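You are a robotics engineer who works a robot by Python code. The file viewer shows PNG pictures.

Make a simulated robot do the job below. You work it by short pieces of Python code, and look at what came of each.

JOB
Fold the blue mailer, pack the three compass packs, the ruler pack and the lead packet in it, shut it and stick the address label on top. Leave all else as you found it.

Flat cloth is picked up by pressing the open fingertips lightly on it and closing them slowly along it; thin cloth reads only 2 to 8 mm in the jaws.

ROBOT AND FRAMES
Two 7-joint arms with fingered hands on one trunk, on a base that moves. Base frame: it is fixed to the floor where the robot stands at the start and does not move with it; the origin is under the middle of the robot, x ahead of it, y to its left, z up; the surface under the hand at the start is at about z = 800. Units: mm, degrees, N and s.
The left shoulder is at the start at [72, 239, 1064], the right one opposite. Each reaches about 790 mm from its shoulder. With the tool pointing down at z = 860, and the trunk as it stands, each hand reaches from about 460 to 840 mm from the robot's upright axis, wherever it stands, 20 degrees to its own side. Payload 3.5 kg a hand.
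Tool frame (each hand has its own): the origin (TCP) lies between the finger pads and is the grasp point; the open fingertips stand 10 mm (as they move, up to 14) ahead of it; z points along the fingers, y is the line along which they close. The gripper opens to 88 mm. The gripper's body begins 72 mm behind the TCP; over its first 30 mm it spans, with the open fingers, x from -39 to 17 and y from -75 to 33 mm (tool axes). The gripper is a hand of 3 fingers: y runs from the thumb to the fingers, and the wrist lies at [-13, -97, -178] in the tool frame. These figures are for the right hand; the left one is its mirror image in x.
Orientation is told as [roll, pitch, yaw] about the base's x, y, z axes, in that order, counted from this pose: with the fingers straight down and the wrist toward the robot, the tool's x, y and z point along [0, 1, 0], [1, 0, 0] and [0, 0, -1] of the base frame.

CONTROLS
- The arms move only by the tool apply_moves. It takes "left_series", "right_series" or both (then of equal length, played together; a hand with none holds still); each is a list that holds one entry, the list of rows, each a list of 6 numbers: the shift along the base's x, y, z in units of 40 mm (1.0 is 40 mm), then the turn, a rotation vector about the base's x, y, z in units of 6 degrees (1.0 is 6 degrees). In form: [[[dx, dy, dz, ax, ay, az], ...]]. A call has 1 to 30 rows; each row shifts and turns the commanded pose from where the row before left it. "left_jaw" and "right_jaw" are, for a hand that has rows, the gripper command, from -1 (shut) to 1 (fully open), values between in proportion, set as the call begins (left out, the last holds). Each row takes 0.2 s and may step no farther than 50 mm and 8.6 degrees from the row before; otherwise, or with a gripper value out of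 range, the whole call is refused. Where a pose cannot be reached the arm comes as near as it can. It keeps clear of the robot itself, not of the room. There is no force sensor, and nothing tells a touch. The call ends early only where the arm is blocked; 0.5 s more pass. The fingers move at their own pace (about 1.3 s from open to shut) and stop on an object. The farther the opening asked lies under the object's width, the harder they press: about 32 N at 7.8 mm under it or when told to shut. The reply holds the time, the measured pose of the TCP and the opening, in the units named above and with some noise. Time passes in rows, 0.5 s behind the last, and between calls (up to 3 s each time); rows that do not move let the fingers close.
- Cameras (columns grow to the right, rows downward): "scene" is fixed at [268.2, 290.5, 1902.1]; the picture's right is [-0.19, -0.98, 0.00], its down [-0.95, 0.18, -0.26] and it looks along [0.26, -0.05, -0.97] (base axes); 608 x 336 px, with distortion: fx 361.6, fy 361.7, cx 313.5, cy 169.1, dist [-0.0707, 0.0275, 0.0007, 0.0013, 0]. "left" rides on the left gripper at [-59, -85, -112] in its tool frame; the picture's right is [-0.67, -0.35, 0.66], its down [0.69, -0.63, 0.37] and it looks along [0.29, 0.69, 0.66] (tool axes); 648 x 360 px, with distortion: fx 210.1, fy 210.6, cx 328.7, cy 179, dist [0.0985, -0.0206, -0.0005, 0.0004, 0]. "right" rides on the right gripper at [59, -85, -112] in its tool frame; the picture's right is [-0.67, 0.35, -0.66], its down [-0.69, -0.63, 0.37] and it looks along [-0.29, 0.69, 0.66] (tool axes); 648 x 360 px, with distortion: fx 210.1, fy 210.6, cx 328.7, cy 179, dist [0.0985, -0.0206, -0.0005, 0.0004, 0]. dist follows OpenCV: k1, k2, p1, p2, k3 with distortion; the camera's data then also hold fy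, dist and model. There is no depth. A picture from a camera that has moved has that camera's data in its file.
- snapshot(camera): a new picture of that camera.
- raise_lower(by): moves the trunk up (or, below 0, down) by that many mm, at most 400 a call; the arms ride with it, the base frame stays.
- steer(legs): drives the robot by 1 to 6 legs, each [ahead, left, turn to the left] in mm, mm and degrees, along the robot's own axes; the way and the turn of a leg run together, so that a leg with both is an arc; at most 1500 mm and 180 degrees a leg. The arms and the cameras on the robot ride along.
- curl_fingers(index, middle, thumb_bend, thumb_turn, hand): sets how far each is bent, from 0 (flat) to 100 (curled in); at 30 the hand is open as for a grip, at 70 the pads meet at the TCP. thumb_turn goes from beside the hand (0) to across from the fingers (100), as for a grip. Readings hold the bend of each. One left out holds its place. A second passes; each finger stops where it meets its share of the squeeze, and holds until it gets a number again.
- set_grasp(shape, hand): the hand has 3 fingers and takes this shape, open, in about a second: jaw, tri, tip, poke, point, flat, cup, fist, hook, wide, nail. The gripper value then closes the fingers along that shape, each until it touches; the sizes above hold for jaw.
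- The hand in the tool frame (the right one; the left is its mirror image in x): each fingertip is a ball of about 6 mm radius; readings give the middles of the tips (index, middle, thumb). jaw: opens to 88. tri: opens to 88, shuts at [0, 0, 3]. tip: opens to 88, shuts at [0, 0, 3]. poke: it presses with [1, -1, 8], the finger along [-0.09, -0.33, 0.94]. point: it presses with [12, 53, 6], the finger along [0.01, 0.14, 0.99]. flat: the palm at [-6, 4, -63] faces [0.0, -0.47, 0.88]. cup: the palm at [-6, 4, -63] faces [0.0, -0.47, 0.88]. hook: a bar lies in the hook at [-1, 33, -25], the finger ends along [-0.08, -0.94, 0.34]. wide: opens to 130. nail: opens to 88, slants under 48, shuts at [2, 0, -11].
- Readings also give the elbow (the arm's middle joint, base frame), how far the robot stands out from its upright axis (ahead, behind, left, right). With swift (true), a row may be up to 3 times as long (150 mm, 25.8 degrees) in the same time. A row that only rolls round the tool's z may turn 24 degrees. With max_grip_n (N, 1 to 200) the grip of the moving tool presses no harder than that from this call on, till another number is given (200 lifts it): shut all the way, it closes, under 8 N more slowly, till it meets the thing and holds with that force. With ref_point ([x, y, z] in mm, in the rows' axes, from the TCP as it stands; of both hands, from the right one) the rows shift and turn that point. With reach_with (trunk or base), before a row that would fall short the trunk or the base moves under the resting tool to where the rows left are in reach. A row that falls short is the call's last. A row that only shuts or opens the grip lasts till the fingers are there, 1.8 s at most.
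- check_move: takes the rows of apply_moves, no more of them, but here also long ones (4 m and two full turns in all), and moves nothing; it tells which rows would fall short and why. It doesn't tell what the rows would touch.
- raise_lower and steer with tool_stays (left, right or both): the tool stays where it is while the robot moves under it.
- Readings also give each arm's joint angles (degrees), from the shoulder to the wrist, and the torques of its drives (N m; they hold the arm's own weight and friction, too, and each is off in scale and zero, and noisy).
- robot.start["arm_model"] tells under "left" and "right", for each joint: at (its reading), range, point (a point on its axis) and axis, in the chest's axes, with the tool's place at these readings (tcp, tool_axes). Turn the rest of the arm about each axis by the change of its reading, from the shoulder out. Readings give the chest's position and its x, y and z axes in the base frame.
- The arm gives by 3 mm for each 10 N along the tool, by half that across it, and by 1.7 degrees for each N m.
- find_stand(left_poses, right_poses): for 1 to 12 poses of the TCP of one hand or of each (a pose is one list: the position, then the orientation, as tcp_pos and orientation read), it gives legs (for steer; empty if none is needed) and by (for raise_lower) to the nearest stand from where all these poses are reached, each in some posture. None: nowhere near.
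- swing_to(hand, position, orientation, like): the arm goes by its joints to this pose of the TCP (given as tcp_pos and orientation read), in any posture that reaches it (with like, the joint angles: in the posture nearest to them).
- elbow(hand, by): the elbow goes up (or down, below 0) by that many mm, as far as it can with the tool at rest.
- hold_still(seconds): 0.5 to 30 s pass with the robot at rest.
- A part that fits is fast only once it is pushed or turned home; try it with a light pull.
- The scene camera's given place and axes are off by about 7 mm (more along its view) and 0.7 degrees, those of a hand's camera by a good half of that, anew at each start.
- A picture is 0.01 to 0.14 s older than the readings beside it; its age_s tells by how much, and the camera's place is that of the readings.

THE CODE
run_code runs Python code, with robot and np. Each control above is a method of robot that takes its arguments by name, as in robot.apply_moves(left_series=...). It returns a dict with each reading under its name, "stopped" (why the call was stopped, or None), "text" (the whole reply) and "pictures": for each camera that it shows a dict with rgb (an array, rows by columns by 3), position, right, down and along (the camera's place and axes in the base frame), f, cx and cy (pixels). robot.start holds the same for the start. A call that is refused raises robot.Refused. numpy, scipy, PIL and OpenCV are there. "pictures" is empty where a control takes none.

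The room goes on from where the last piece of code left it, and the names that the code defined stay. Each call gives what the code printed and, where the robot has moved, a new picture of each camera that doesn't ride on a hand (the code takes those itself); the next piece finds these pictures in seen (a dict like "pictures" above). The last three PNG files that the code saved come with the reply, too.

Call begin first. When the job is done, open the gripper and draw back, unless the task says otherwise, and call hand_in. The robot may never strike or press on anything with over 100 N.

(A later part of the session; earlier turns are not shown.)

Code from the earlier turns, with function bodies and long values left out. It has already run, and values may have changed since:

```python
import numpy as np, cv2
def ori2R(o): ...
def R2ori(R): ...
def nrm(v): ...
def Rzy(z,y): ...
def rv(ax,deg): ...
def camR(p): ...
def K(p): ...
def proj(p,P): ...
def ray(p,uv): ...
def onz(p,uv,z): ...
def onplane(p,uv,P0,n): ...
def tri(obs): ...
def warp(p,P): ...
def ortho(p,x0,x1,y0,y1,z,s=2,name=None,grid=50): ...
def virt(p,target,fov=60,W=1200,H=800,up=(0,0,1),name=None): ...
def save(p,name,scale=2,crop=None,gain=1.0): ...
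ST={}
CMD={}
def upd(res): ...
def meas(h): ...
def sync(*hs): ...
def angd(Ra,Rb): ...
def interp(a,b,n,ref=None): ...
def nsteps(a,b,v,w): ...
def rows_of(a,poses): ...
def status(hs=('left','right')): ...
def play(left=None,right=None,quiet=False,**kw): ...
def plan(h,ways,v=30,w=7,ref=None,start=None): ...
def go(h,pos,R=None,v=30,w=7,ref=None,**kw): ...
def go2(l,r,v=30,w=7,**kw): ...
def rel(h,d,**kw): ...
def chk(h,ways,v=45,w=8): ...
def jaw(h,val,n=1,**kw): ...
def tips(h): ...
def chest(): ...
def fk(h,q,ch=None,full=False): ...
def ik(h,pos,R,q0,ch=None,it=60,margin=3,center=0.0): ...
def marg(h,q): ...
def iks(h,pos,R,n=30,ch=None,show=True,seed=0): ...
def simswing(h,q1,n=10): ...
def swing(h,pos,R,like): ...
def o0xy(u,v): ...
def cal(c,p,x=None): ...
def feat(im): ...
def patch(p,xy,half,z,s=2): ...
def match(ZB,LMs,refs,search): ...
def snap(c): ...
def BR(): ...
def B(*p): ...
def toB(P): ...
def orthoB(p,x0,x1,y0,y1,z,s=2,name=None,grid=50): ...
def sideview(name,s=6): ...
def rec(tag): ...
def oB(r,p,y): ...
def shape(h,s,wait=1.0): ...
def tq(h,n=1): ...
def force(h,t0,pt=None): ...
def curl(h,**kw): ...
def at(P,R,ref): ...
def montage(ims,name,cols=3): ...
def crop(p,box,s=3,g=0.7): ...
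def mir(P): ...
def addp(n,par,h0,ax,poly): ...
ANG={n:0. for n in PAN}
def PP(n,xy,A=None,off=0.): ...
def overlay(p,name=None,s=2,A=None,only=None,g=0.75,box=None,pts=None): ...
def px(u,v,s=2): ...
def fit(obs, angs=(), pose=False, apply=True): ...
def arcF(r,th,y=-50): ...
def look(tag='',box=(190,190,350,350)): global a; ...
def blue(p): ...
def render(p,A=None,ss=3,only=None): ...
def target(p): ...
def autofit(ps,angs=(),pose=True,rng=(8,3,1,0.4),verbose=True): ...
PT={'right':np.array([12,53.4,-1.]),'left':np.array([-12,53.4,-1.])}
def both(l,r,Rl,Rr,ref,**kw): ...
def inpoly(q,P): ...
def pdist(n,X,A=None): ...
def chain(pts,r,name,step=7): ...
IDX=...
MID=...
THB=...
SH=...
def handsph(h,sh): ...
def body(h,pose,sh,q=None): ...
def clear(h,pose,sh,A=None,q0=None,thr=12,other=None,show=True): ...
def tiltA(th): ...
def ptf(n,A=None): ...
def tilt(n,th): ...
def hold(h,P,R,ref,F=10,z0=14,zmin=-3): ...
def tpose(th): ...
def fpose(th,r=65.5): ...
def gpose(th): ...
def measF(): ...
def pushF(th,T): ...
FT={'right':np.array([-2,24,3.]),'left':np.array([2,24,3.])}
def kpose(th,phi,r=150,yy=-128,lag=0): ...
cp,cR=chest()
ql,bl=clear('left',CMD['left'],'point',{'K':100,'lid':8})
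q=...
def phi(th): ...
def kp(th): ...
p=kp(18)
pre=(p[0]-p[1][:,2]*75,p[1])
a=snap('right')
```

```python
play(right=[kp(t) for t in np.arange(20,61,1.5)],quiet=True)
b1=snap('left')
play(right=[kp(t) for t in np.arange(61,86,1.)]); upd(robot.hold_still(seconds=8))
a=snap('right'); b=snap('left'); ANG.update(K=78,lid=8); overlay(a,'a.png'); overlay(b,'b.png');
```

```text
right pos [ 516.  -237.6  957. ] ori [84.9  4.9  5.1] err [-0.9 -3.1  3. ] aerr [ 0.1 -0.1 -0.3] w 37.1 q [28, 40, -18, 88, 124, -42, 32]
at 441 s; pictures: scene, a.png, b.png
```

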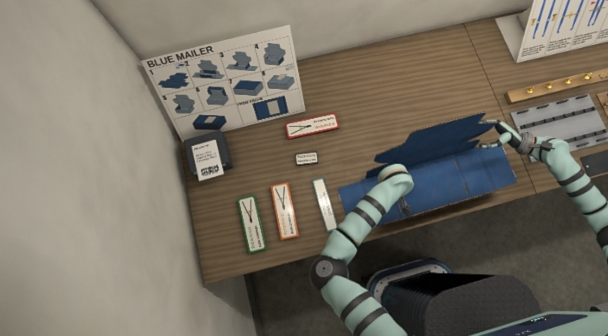

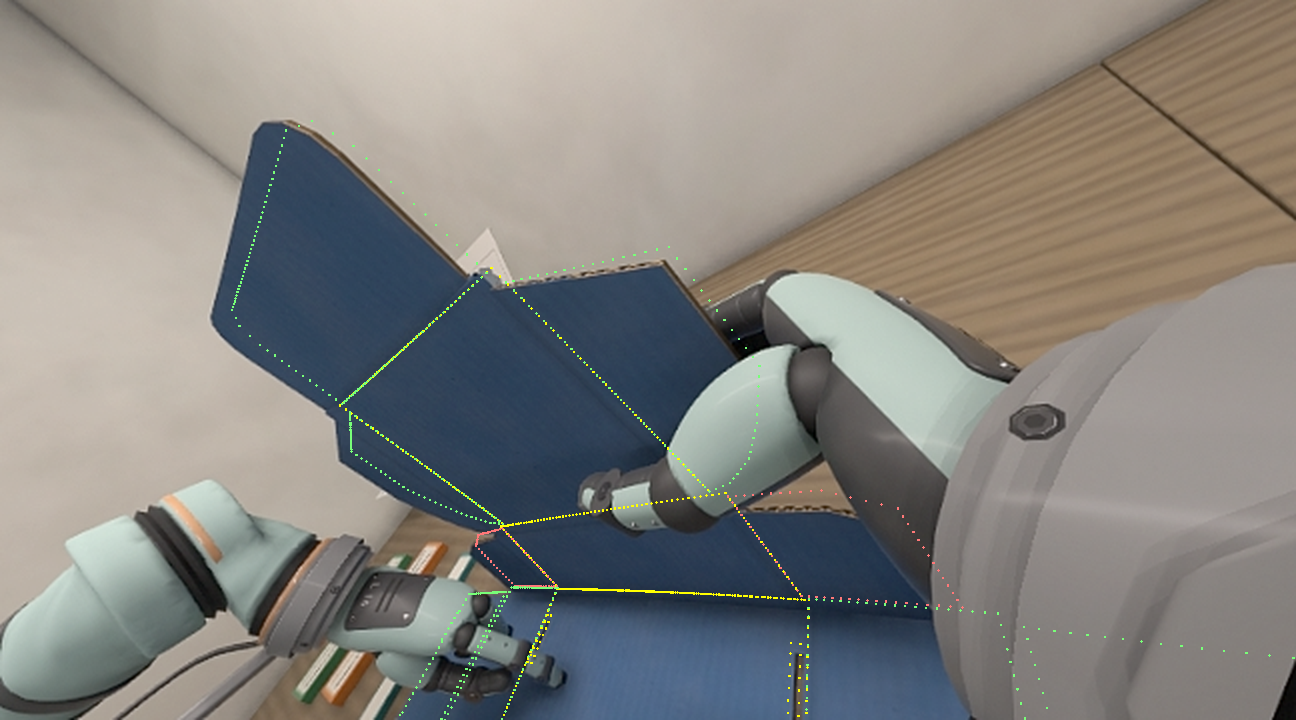

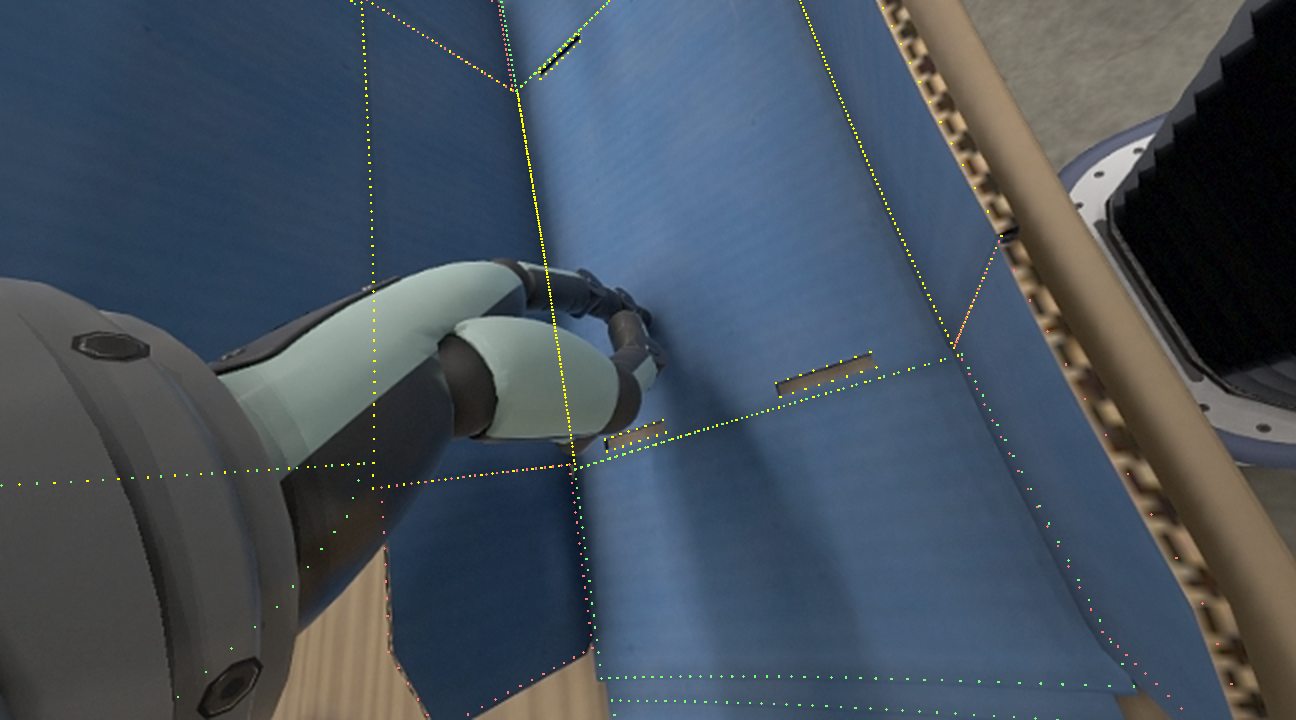

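```python
play(right=[kp(t) for t in np.arange(83,49,-3)],quiet=True)
a=snap('right'); b=snap('left'); ANG.update(K=56,lid=0); autofit([a,b],['K','lid','dR'],pose=False,rng=(3,1,.4))
Rl2=oB(0,0,-50); HP=(-2,-15)
ql,bl=clear('left',at(B(HP+(8,)),Rl2,PT['left']),'point',{'K':116,'lid':14,'T':2},thr=25)
q=None
for th in(95,110,124):
    q,_=clear('right',kp(th),'j35',{'K':th-7,'lid':14},q0=q,other=bl,thr=15); print(fk('right',q,full=True)[2][[3,5]].round())
overlay(a,'a.png');
```

```text
box [ 431.2 -111.2  800. ] 5.36 d [0. 0. 0.] 0.00 {'K': 56.0, 'lid': 0.0, 'dR': 1.0} cost 2229->2165
l ik 0 marg 42 [48, 34, -59, 102, 57, -67, 42] {'thumb-base': 16, 'index-base': -2, 'middle-base': 24, 'wrist-F': 15, 'thenar-F': 18, 'palm-F': 19, 'wrist-lid': -20, 'palm-lid': 25, 'forearm-lid': -16, 'wrist-T': -23, 'forearm-T': -19, 'wrist-eFL': 22, 'wrist-dL': -15, 'forearm-dL': -11, 'thumb-table': 18, 'index-table': 0}
r ik 0 marg 49 [22, 36, -13, 94, 115, -44, 26] {'index-lid': 12, 'middle-lid': 14, 'index-dR': -1, 'palm-dR': 8, 'middle-dR': -2}
[[ 140. -518.  939.]
 [ 409. -422.  967.]]
r ik 0 marg 41 [12, 31, -7, 103, 108, -43, 11] {'index-lid': 11, 'middle-lid': 15, 'index-dR': -1, 'palm-dR': 4, 'middle-dR': -2}
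[[  89. -506.  912.]
 [ 360. -420.  954.]]
r ik 0 marg 35 [3, 22, -3, 109, 106, -43, -11] {'index-lid': 10, 'index-dR': -1, 'palm-dR': -1, 'middle-dR': -2}
[[  35. -474.  888.]
 [ 314. -414.  927.]]
at 444 s; pictures: scene, a.png
```

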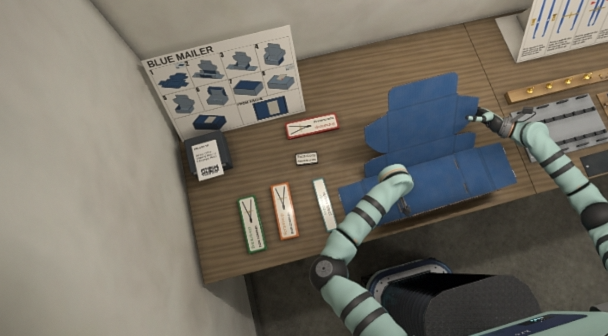

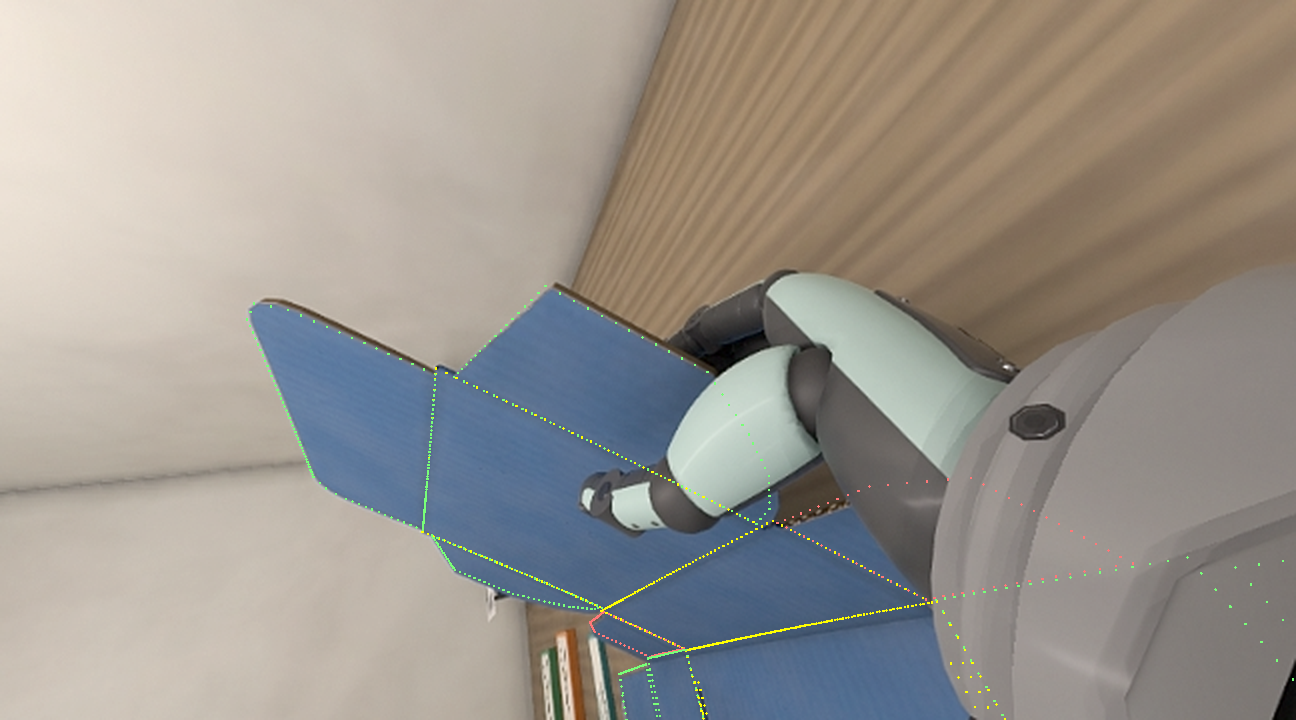

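```python
A={'K':116,'lid':11,'T':2}; res=[]
for hx in(-20,-10,0,10):
  for hy in (-30,0,30,70):
    for yaw in(-20,-35,-50,-65,-80):
      for pit in(-20,-15,-10,-5,0):
        p=at(B(hx,hy,8),oB(0,pit,yaw),PT['left']); X,r,nm=body('left',p,'point'); Xb=toB(X); m=(nm!='index')&(nm!='thumb')&(nm!='middle')
        d=min((pdist(n,Xb[m],A)-r[m]).min() for n in('F','eFL','lid','T','dL','K','eKL'))
        d2=min((pdist(n,Xb[~m],A)-r[~m]).min() for n in('F','eFL','lid','K'))
        res.append((round(min(d,d2),1),hx,hy,yaw,pit))
res.sort(reverse=True); print(res[:25]); print([r for r in res if r[2]<=0][:12])
```

```text
[(np.float64(27.5), -20, 70, -80, -20), (np.float64(24.9), -10, 70, -80, -20), (np.float64(22.7), -20, 70, -80, -15), (np.float64(21.6), 0, 70, -80, -20), (np.float64(20.6), 0, 70, -65, -15), (np.float64(20.0), -10, 70, -65, -10), (np.float64(19.1), -10, 70, -80, -15), (np.float64(17.0), 0, 70, -65, -10), (np.float64(16.3), 0, 70, -80, -15), (np.float64(16.0), 10, 70, -35, 0), (np.float64(16.0), 0, 70, -65, -20), (np.float64(16.0), -20, 70, -65, -5), (np.float64(14.4), 10, 70, -65, -15), (np.float64(14.1), 0, 70, -50, -5), (np.float64(14.0), -10, 70, -65, -15), (np.float64(13.9), 10, 70, -80, -20), (np.float64(13.2), 10, 70, -65, -20), (np.float64(11.7), -10, 70, -50, 0), (np.float64(11.6), -20, 70, -65, -10), (np.float64(11.1), 10, 70, -50, -5), (np.float64(10.7), -10, 70, -65, -5), (np.float64(10.6), 10, 70, -65, -10), (np.float64(10.3), -20, 70, -80, -10), (np.float64(9.7), 10, 70, -80, -15), (np.float64(9.5), 10, 30, -35, 0)]
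[(np.float64(5.8), 10, -30, -20, 0), (np.float64(5.8), 0, 0, -35, 0), (np.float64(5.8), 0, -30, -35, 0), (np.float64(4.7), 10, 0, -20, 0), (np.float64(4.2), 0, 0, -50, -5), (np.float64(1.9), -10, 0, -50, -5), (np.float64(1.9), -10, -30, -50, -5), (np.float64(1.8), 10, 0, -35, -5), (np.float64(1.8), 10, -30, -35, -5), (np.float64(1.3), -20, 0, -50, 0), (np.float64(-0.1), 0, 0, -35, -5), (np.float64(-0.1), 0, -30, -35, -5)]
at 444 s; pictures: none, as the robot has not moved
```

```python
Rl2=oB(0,-15,-65); HP=(-2,72)
rel('left',[0,0,25],v=10,quiet=True)
go('left',*at(B(HP+(25,)),Rl2,PT['left']),quiet=True)
hold('left',HP+(0,),Rl2,PT['left'],F=13,zmin=-4)
def kp(th): return kpose(th,np.interp(th,[20,45,70,95,125],[35,22,5,-10,-18]),r=np.interp(th,[55,85],[150,130]),yy=np.interp(th,[55,85],[-128,-124]))
play(right=[kp(t) for t in np.arange(52,80,2.)]+[kp(t) for t in np.arange(80,111,1.)])
a=snap('right'); b=snap('left'); ANG.update(K=104,lid=9); overlay(a,'a.png'); overlay(b,'b.png');
```

```text
hold left -4.0 [ 0.3  2.  13.9] [-2.3 71.2  7.3] [27.0, 100.0, 98.0, 87.0]
right pos [ 457.3 -238.6  921.5] ori [ 76.  -20.    5.3] err [-1.8 -3.   1.8] aerr [ 0.  -0.  -0.1] w 37.5 q [13, 28, -7, 95, 124, -46, -2]
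at 461 s; pictures: scene, a.png, b.png
```

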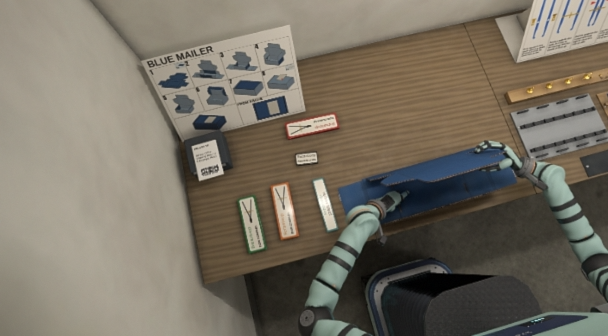

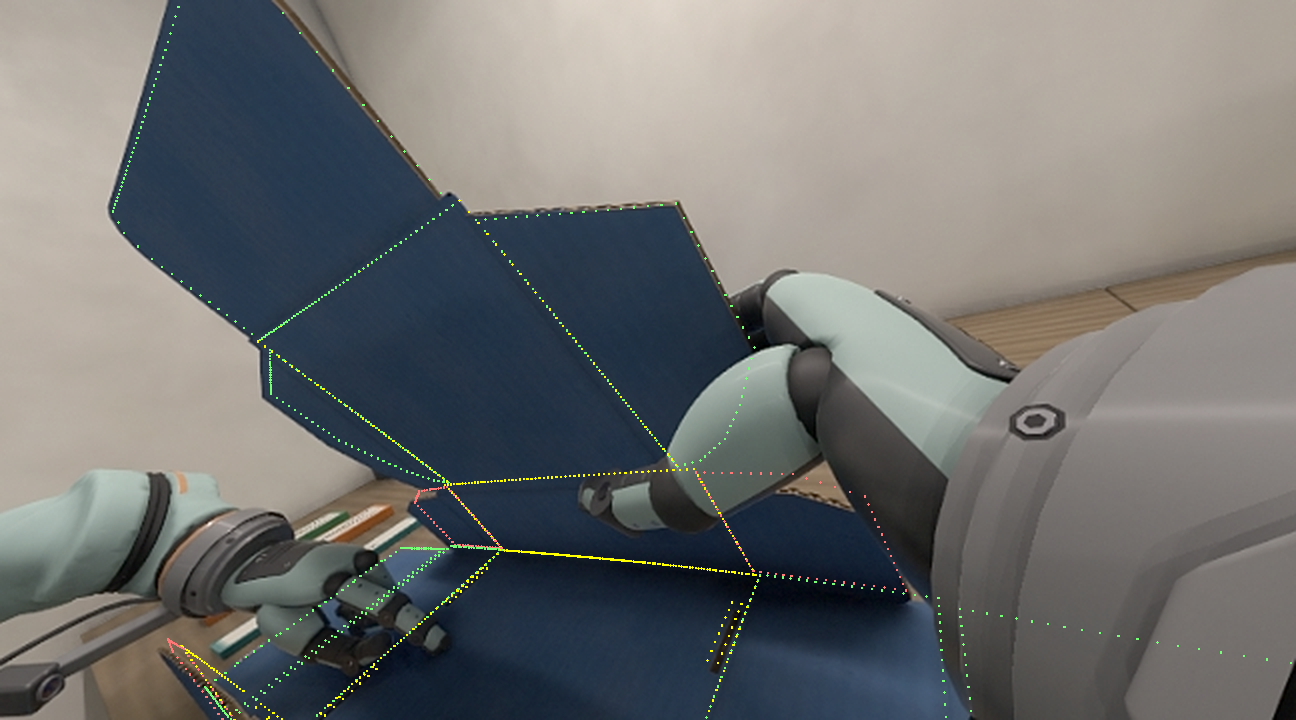

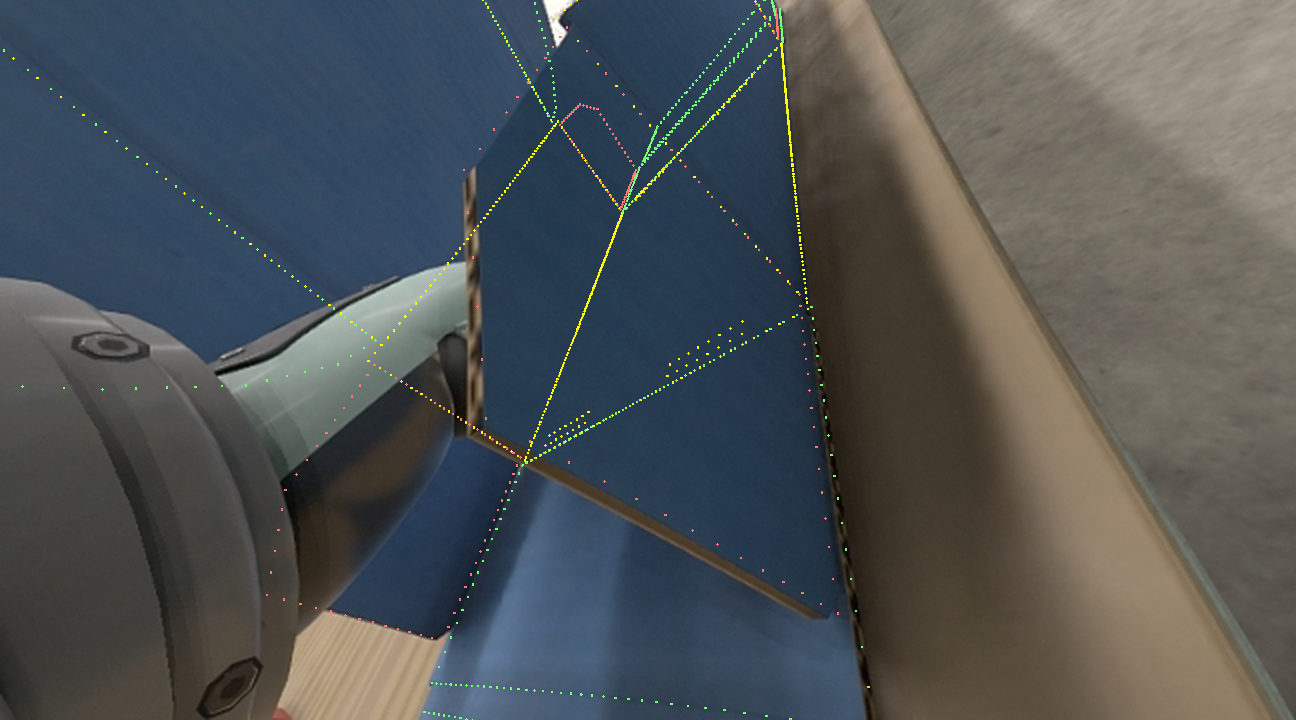

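```python
play(right=[kp(t) for t in np.arange(111,120,1.)],quiet=True); upd(robot.hold_still(seconds=15))
a1=snap('right'); overlay(a1,'b.png',A={'K':113,'lid':9})
play(right=[kp(t) for t in np.arange(117,80,-3)],quiet=True)
a=snap('right'); b=snap('left'); s=snap('scene'); ANG.update(K=88,lid=1); overlay(a,'a.png'); overlay(b,'c.png');
```

```text
at 481 s; pictures: scene, b.png, a.png, c.png
```

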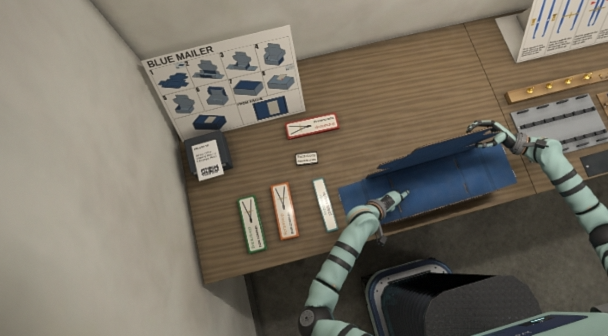

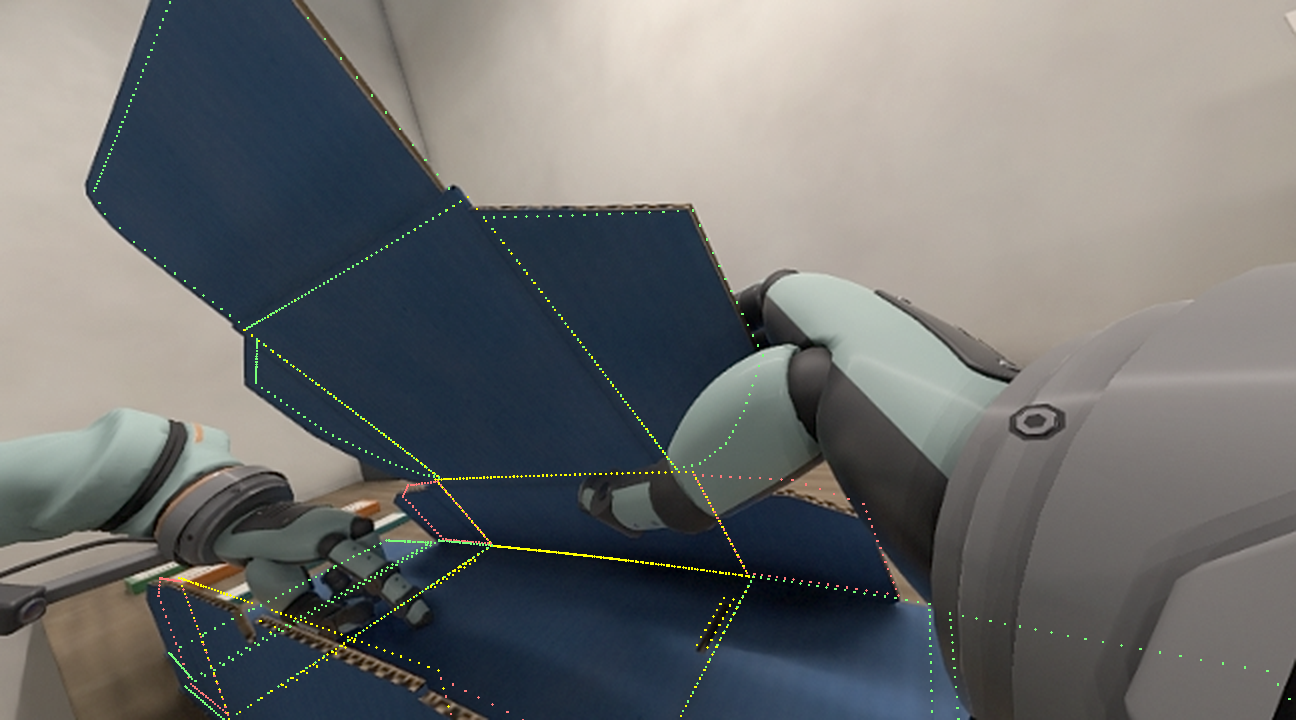

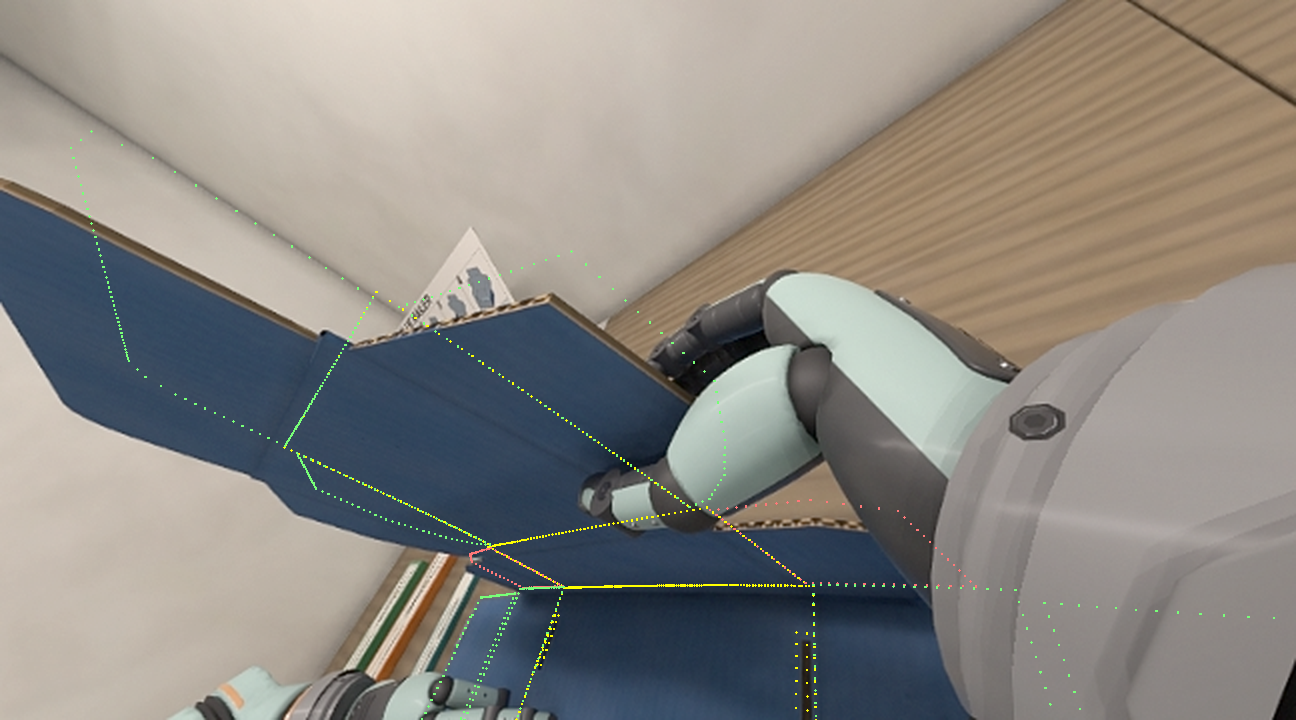

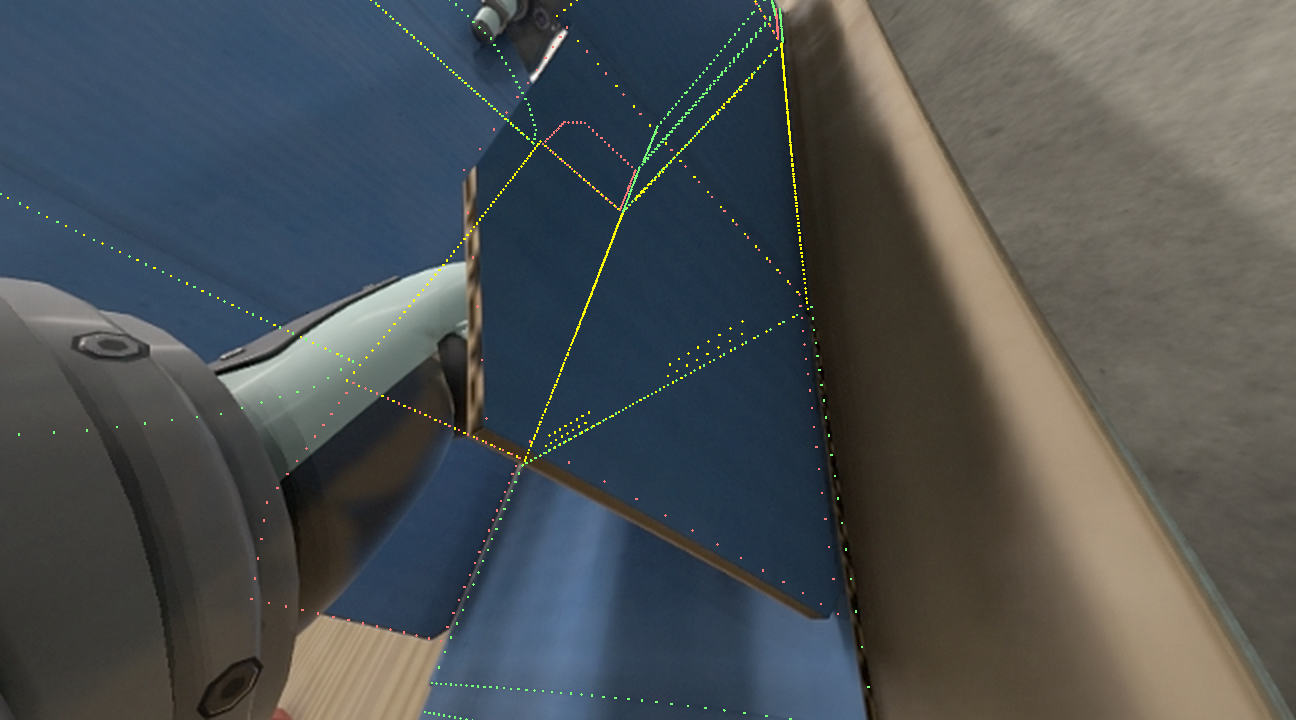

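```python
p=kp(84); go('right',*p,quiet=True)
go('right',p[0]-p[1][:,2]*60+[0,-30,0],p[1],v=15)
a=snap('right'); ANG.update(K=90,lid=6)
go('right',B(0,-280,170),oB(0,0,60))
a2=snap('right'); s=snap('scene')
autofit([a,a2,s],['K','lid','T','dL','dR','F'],rng=(2,1,.4)); overlay(a,'a.png'); overlay(a2,'b.png');
```

```text
right pos [ 521.3 -322.5  939.1] ori [86.7  6.2  5.1] err [-1.9 -2.2  0.8] aerr [ 0.1  0.2 -0.3] w 38.0 q [26, 41, -10, 76, 139, -57, 25]
right pos [ 455.2 -391.5  970.7] ori [-0.2 -0.2 65.3] err [-2.1 -1.5  0.7] aerr [ 0.1 -0.3 -0.1] w 38.0 q [35, 63, -14, 100, 118, -92, -6]
box [ 430.2 -111.2  800. ] 5.06 d [-1.  0.  0.] -0.30 {'K': 90.0, 'lid': 6.0, 'T': -2.0, 'dL': 5.6, 'dR': 2.6, 'F': np.float64(88.0)} cost 2392->1722
at 488 s; pictures: scene, a.png, b.png
```

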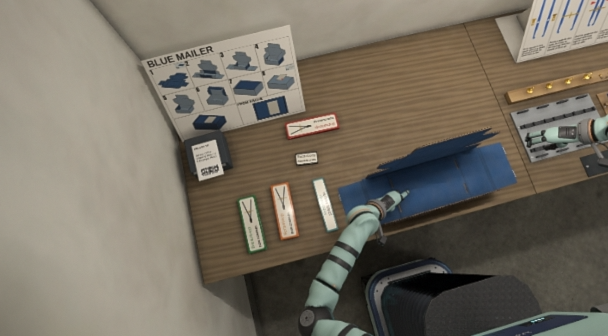

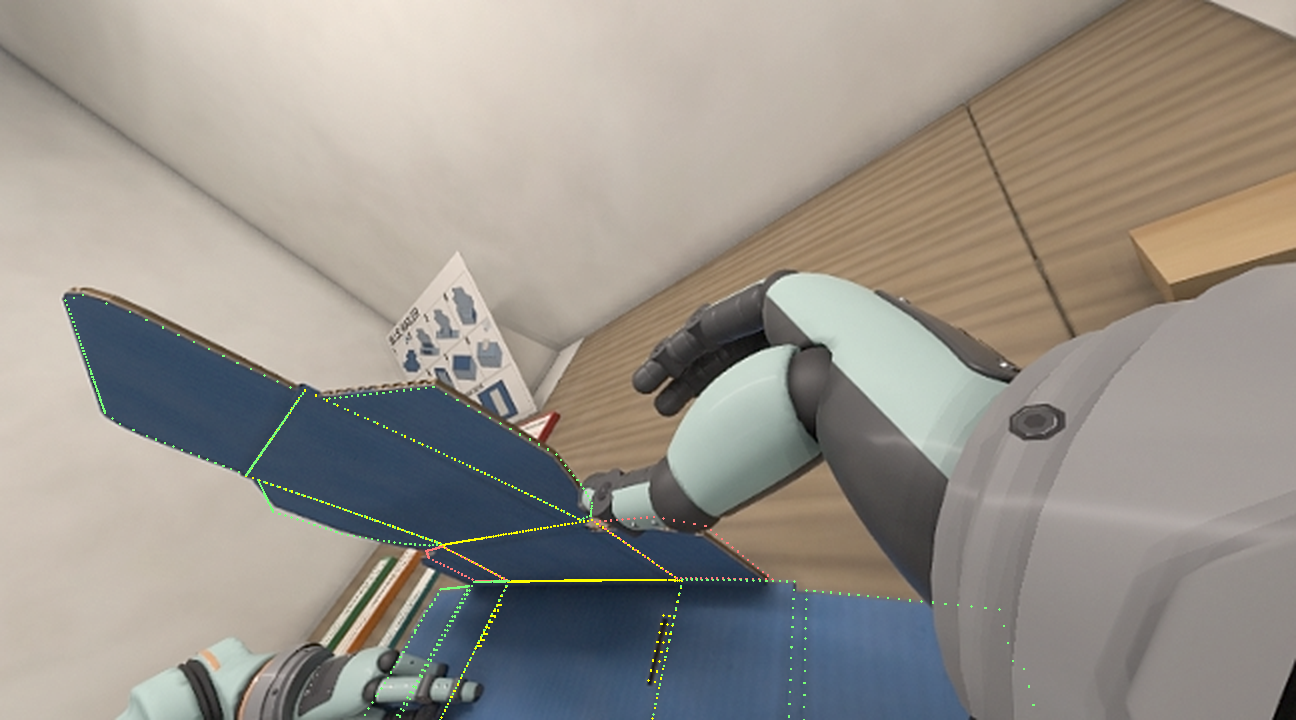

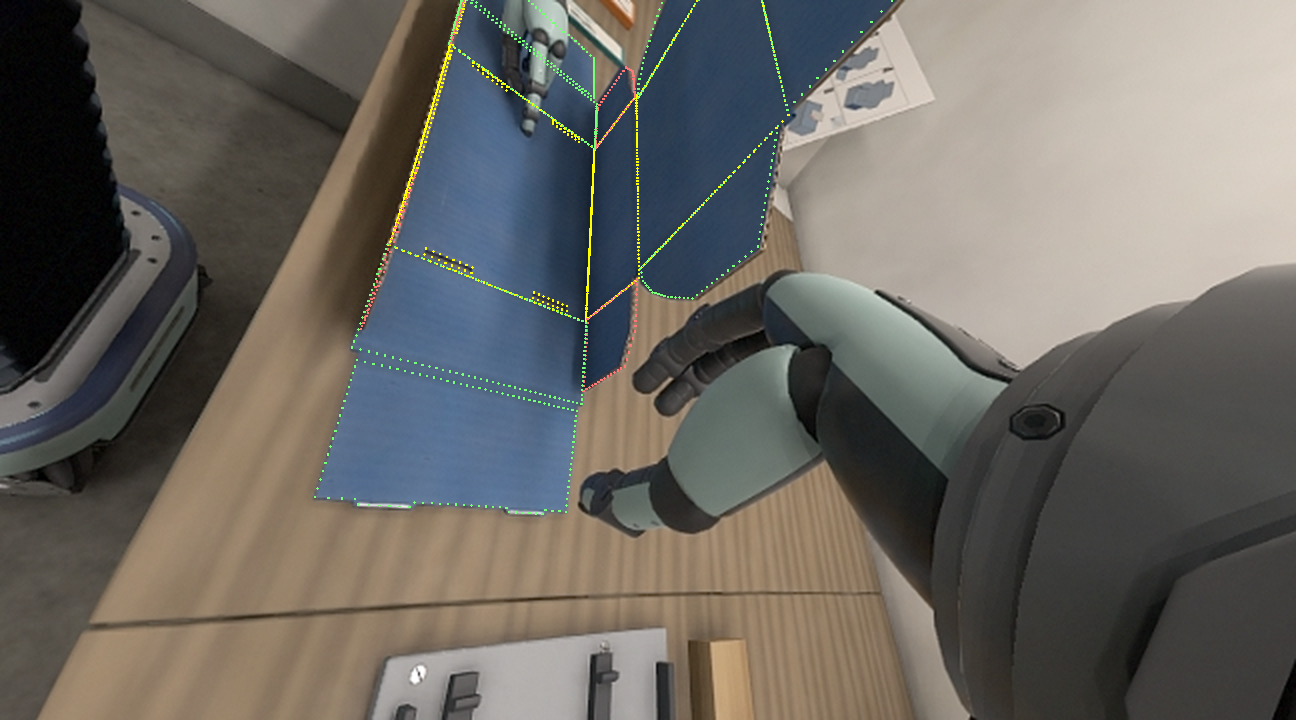

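```python
Rq=oB(0,-50,15)
def tp(K,lid): return at(B(PP('T',(362,-10),{'K':K,'lid':lid,'T':-3},8)),Rq,FT['right'])
ql,bl=clear('left',CMD['left'],'point',show=False)
clear('right',tp(95,10),'j35',other=bl,thr=20); clear('right',tp(81,-1),'j35',{'K':81,'lid':-1},other=bl,thr=20)
p=tp(97,10)
go('right',B(-30,-200,280),oB(0,-20,35)); go('right',*p)
go('right',*tp(90,5),v=10,quiet=True); go('right',*tp(81,-1),v=6); upd(robot.hold_still(seconds=12))
b1=snap('left')
go('right',*p,v=10,quiet=True)
go('right',B(-30,-200,280),oB(0,-20,35),quiet=True); go('right',B(0,-280,170),oB(0,0,60))
a2=snap('right'); s=snap('scene'); b=snap('left'); ANG.update(K=87,lid=2)
autofit([a2,s],['K','lid','T','dL','dR'],pose=False,rng=(2,1,.4)); overlay(a2,'b.png'); overlay(b,'a.png');
```

```text
r ik 0 marg 11 [28, 12, -34, 133, 2, -78, 55] {}
r ik 0 marg 32 [39, 11, -24, 112, 6, -64, 48] {'index-T': 1, 'middle-T': -3}
right pos [ 414.4 -313.9 1080.7] ori [ -0.3 -20.   40.2] err [-3.5 -0.8  0.7] aerr [-0.2 -0.2  0. ] w 38.0 q [29, 68, -3, 132, 91, -74, 39]
right pos [ 416.3 -127.3 1060.4] ori [ -0.1 -50.3  20.4] err [-0.2 -2.2  2.2] aerr [ 0.  -0.3  0.3] w 38.0 q [33, 23, -40, 137, 3, -85, 70]
right pos [ 533.8 -116.1 1067.5] ori [ -0.1 -50.3  20.4] err [-0.  -1.4  1.5] aerr [ 0.  -0.3  0.3] w 38.0 q [46, 25, -36, 114, 7, -68, 69]
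right pos [ 452.1 -390.   968.9] ori [ 0.2 -0.4 65.3] err [-2.8  0.1 -1.1] aerr [0.4 0.  0.2] w 38.0 q [35, 65, -16, 101, 119, -89, -7]
box [ 430.2 -111.2  800. ] 5.06 d [0. 0. 0.] 0.00 {'K': 79.0, 'lid': 2.0, 'T': -3.0, 'dL': 1.6, 'dR': 1.6} cost 6392->1397
at 515 s; pictures: scene, b.png, a.png
```

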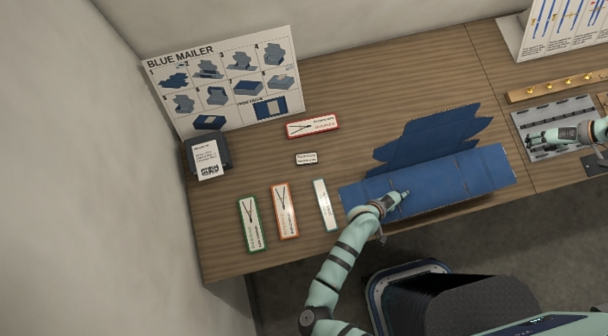

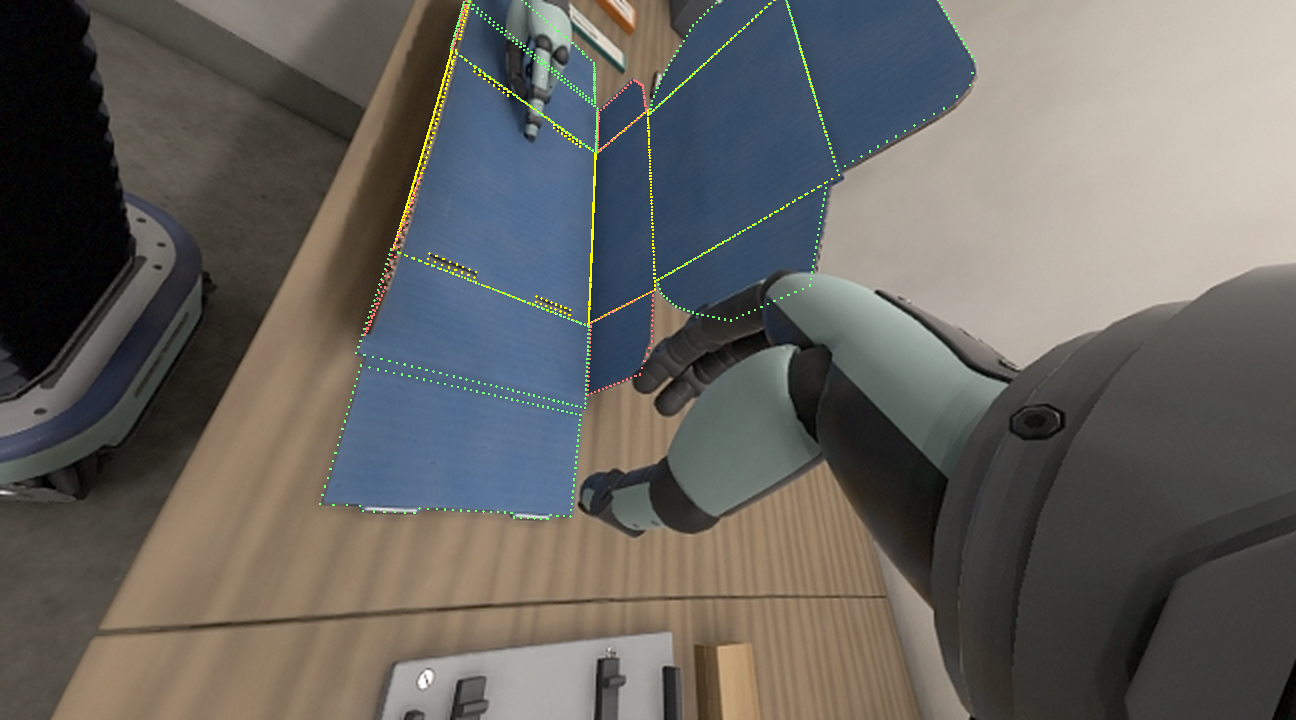

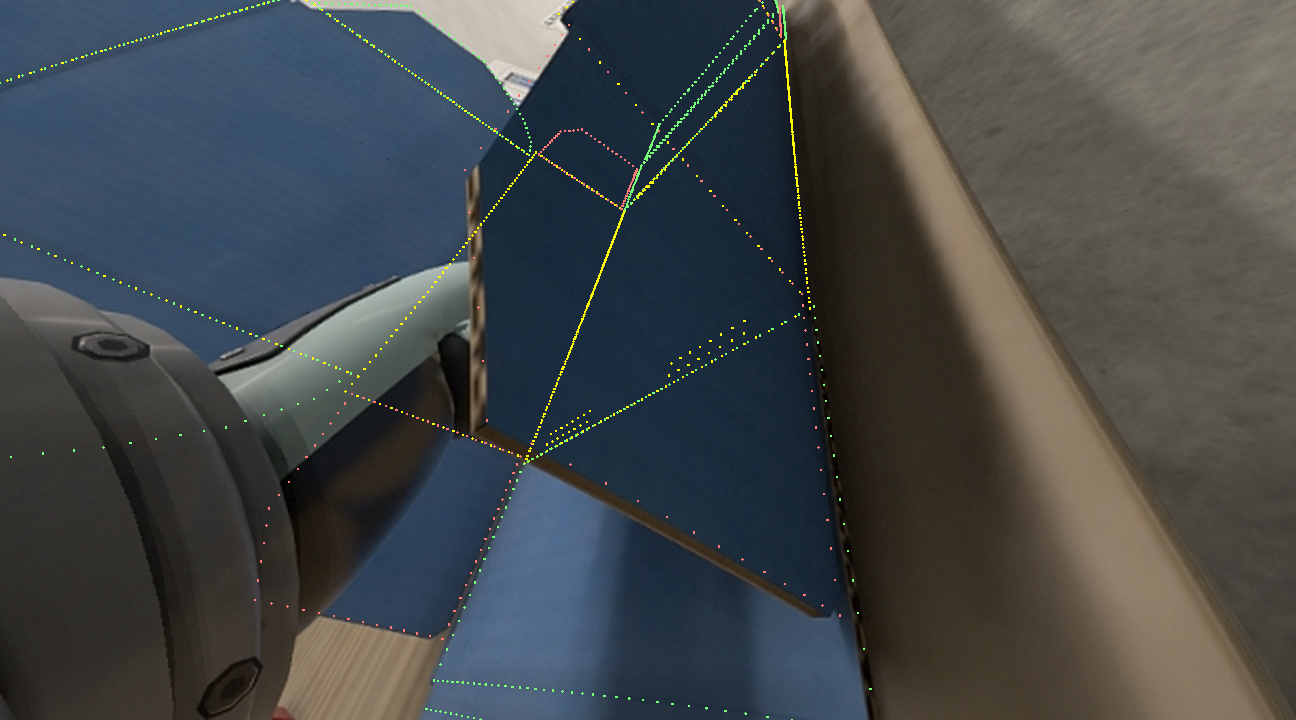

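```python
ANG.update(T=-1,dL=0,dR=1)
def kpe(th,ph=-33,r=58,yy=-127):
    Rl_=rv([0,-1,0],th); z=Rl_@np.array([np.sin(np.radians(ph)),np.cos(np.radians(ph)),0]); y=Rl_@np.array([0,0,-1.])
    return at(B(PP('K',(77.5+r,yy),{'K':th},-7)),BR()@Rzy(z,y),FT['right'])
q=None
for th in(65,80,100,117):
    q,_=clear('right',kpe(th),'j35',{'K':max(th-3,79)},q0=q,other=bl,thr=15); print(fk('right',q,full=True)[2][[3,5]].round())
p=kpe(66); pre=(p[0]-p[1][:,2]*75,p[1]); clear('right',pre,'j35',thr=15);
```

```text
r ik 0 marg 59 [43, 40, -32, 73, 105, -63, 59] {'index-eKR': 14, 'middle-eKR': 12}
[[ 228. -505. 1000.]
 [ 492. -391.  983.]]
r ik 0 marg 59 [33, 40, -27, 85, 95, -51, 49] {'index-K': 1, 'middle-K': 8, 'index-lid': 14, 'index-eKR': -2, 'middle-eKR': -2, 'index-dR': 13, 'palm-dR': 14}
[[ 188. -520.  972.]
 [ 446. -395.  966.]]
r ik 0 marg 52 [21, 36, -20, 92, 92, -36, 22] {'index-K': 0, 'middle-K': 7, 'index-lid': 13, 'index-eKR': -4, 'middle-eKR': -4, 'index-dR': 11, 'palm-dR': 14}
[[ 133. -517.  935.]
 [ 395. -400.  926.]]
r ik 0 marg 47 [13, 24, -10, 90, 108, -37, -17] {'index-K': 0, 'middle-K': 7, 'index-lid': 13, 'index-eKR': -4, 'middle-eKR': -4, 'index-dR': 11, 'palm-dR': 14}
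[[  87. -473.  896.]
 [ 365. -402.  881.]]
r ik 0 marg 49 [45, 45, -28, 69, 115, -70, 54] {}
at 515 s; pictures: none, as the robot has not moved
```

```python
go('right',pre[0]+[0,-10,40],pre[1]); go('right',*pre,v=15,quiet=True); go('right',*p,v=10)
a0=snap('right')
play(right=[kpe(t) for t in np.arange(68,116,1.5)]); upd(robot.hold_still(seconds=6))
a=snap('right'); b=snap('left'); ANG.update(K=112); overlay(a,'a.png'); overlay(b,'b.png');
```

```text
right pos [ 548.1 -304.4  941.6] ori [56.9 23.9  4.7] err [-2.1 -1.8  0.5] aerr [-0.1 -0.1 -0.3] w 38.0 q [48, 53, -32, 74, 120, -69, 58]
right pos [ 527.1 -234.3  862.1] ori [57.  23.6  5. ] err [-1.  -2.9 -1.7] aerr [ 0.  -0.4 -0.1] w 38.0 q [43, 44, -36, 76, 107, -57, 57]
right pos [ 475.6 -236.9  848.1] ori [ 57.1 -24.4   4.8] err [-2.4 -1.  -1.5] aerr [ 0.1  0.1 -0.2] w 37.8 q [13, 29, -14, 92, 108, -32, -13]
at 535 s; pictures: scene, a.png, b.png
```

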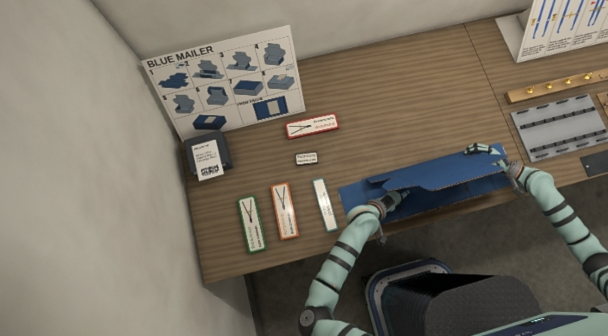

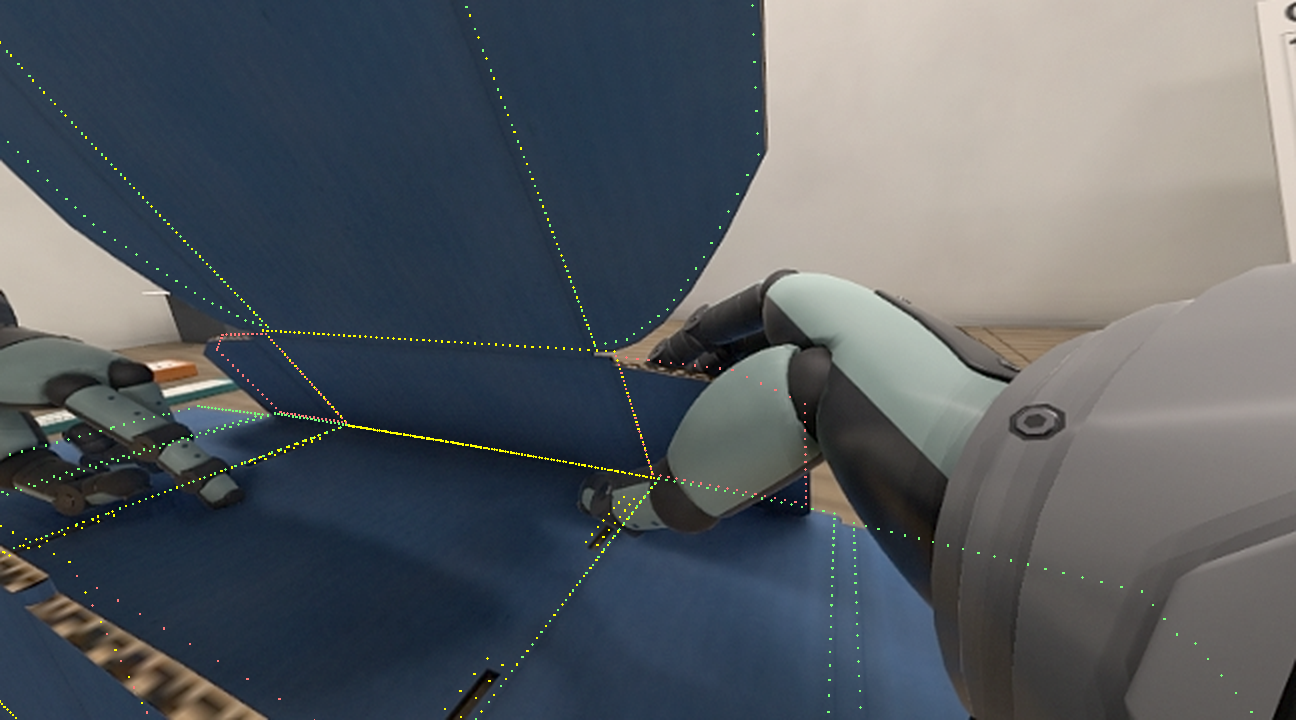

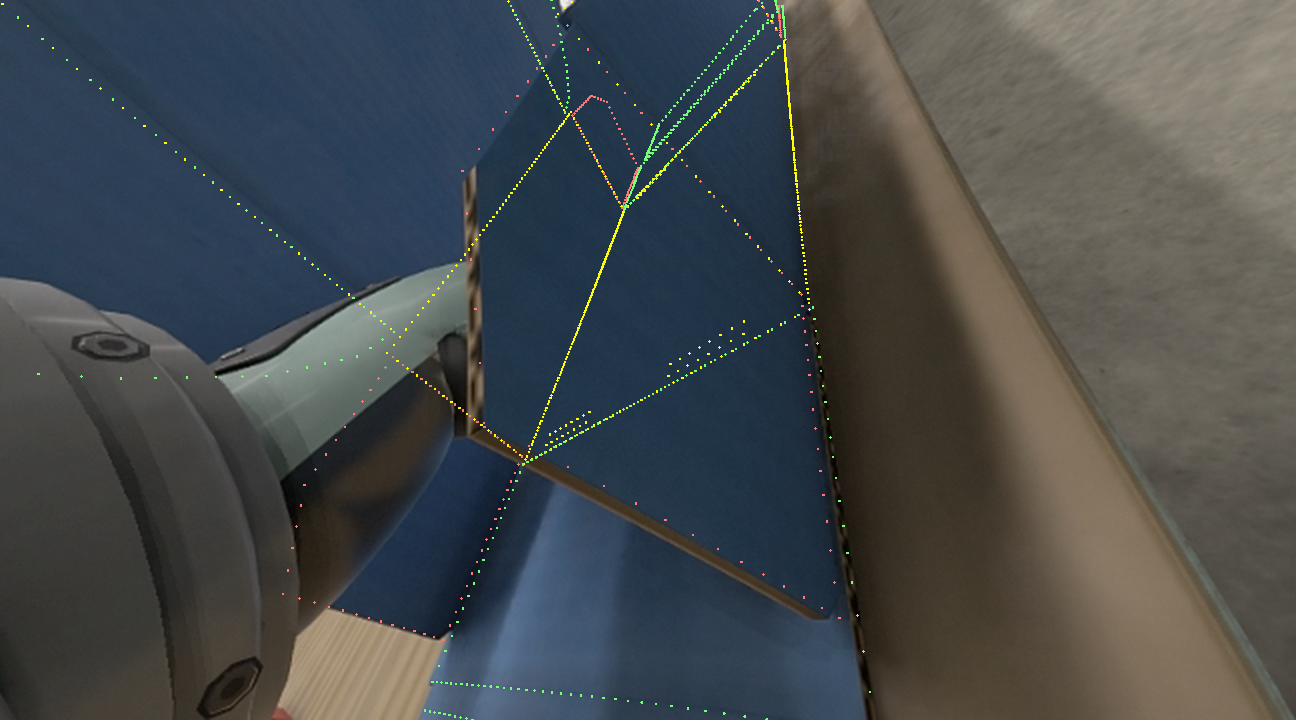

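```python
upd(robot.hold_still(seconds=8))
play(right=[kpe(t) for t in np.arange(112,76,-3)],quiet=True)
p=CMD['right']; go('right',p[0]-p[1][:,2]*80,p[1],v=15,quiet=True)
go('right',B(0,-280,170),oB(0,0,60))
a2=snap('right'); s=snap('scene'); ANG.update(K=88,lid=2)
autofit([a2,s],['K','lid','T','dR','eKR','eFR'],pose=False,rng=(2,1,.4)); overlay(a2,'b.png')
shape('right','point',1.5)
def epose(n,ang,d=56,zz=46):
    h='right' if n[-1]=='R' else 'left'; sg=-1 if h=='right' else 1; back=n[1]=='K'
    xy=((77.5+zz)*(1 if back else -1),sg*(116.5+d))
    yaw=np.interp(ang,[0,90],[88,72]) if back else np.interp(ang,[0,90],[65,80])
    return at(B(PP(n,xy,{n:ang},-7)),oB(0,-22,-sg*yaw),PT[h])
for n in('eKR','eFR'):
    for ang in(-12,0,45,90,115): print(n,ang,end=' '); clear('right',epose(n,ang),'point',{n:max(ang,0)},other=bl,thr=14)
```

```text
right pos [ 452.8 -390.8  967.2] ori [ 0.  -0.1 65. ] err [-2.1 -0.7 -2.8] aerr [ 0.1 -0.  -0.1] w 36.2 q [36, 68, -19, 101, 119, -85, -8]
box [ 430.2 -111.2  800. ] 5.06 d [0. 0. 0.] 0.00 {'K': 92.0, 'lid': 0.0, 'T': 2.0, 'dR': 1.6, 'eKR': 3.6, 'eFR': 0.0} cost 2801->1377
right point [28.0, 100.0, 98.0, 87.0] [[10.8, 52.7, 0.2], [-7.8, -6.1, -48.2], [14.5, 25.7, -23.4]] 0.0
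eKR -12 r ik 12 marg 18 [60, 27, -4, 20, 120, -111, -70] {'thumb-eKR': 10, 'index-eKR': 11}
eKR 0 r ik 3 marg 9 [64, 27, -5, 11, 120, -111, -75] {'thumb-eKR': 6, 'index-eKR': -1}
eKR 45 r ik 0 marg 38 [37, 35, -13, 62, 126, -94, -55] {'index-eKR': -1}
eKR 90 r ik 0 marg 49 [27, 37, -15, 82, 115, -77, -47] {'index-eKR': -1}
eKR 115 r ik 0 marg 52 [28, 35, -17, 83, 112, -75, -45] {'index-eKR': -1}
eFR -12 r ik 0 marg 34 [0, 47, -7, 110, 113, -66, -44] {'index-eFR': 10}
eFR 0 r ik 0 marg 37 [2, 47, -7, 107, 113, -67, -44] {'index-eFR': -2}
eFR 45 r ik 0 marg 45 [15, 44, -11, 95, 119, -77, -47] {'index-eFR': -1}
eFR 90 r ik 0 marg 43 [25, 39, -16, 86, 121, -83, -48] {'index-eFR': -1}
eFR 115 r ik 0 marg 46 [25, 38, -18, 89, 118, -80, -46] {'index-eFR': -1}
at 554 s; pictures: scene, b.png
```

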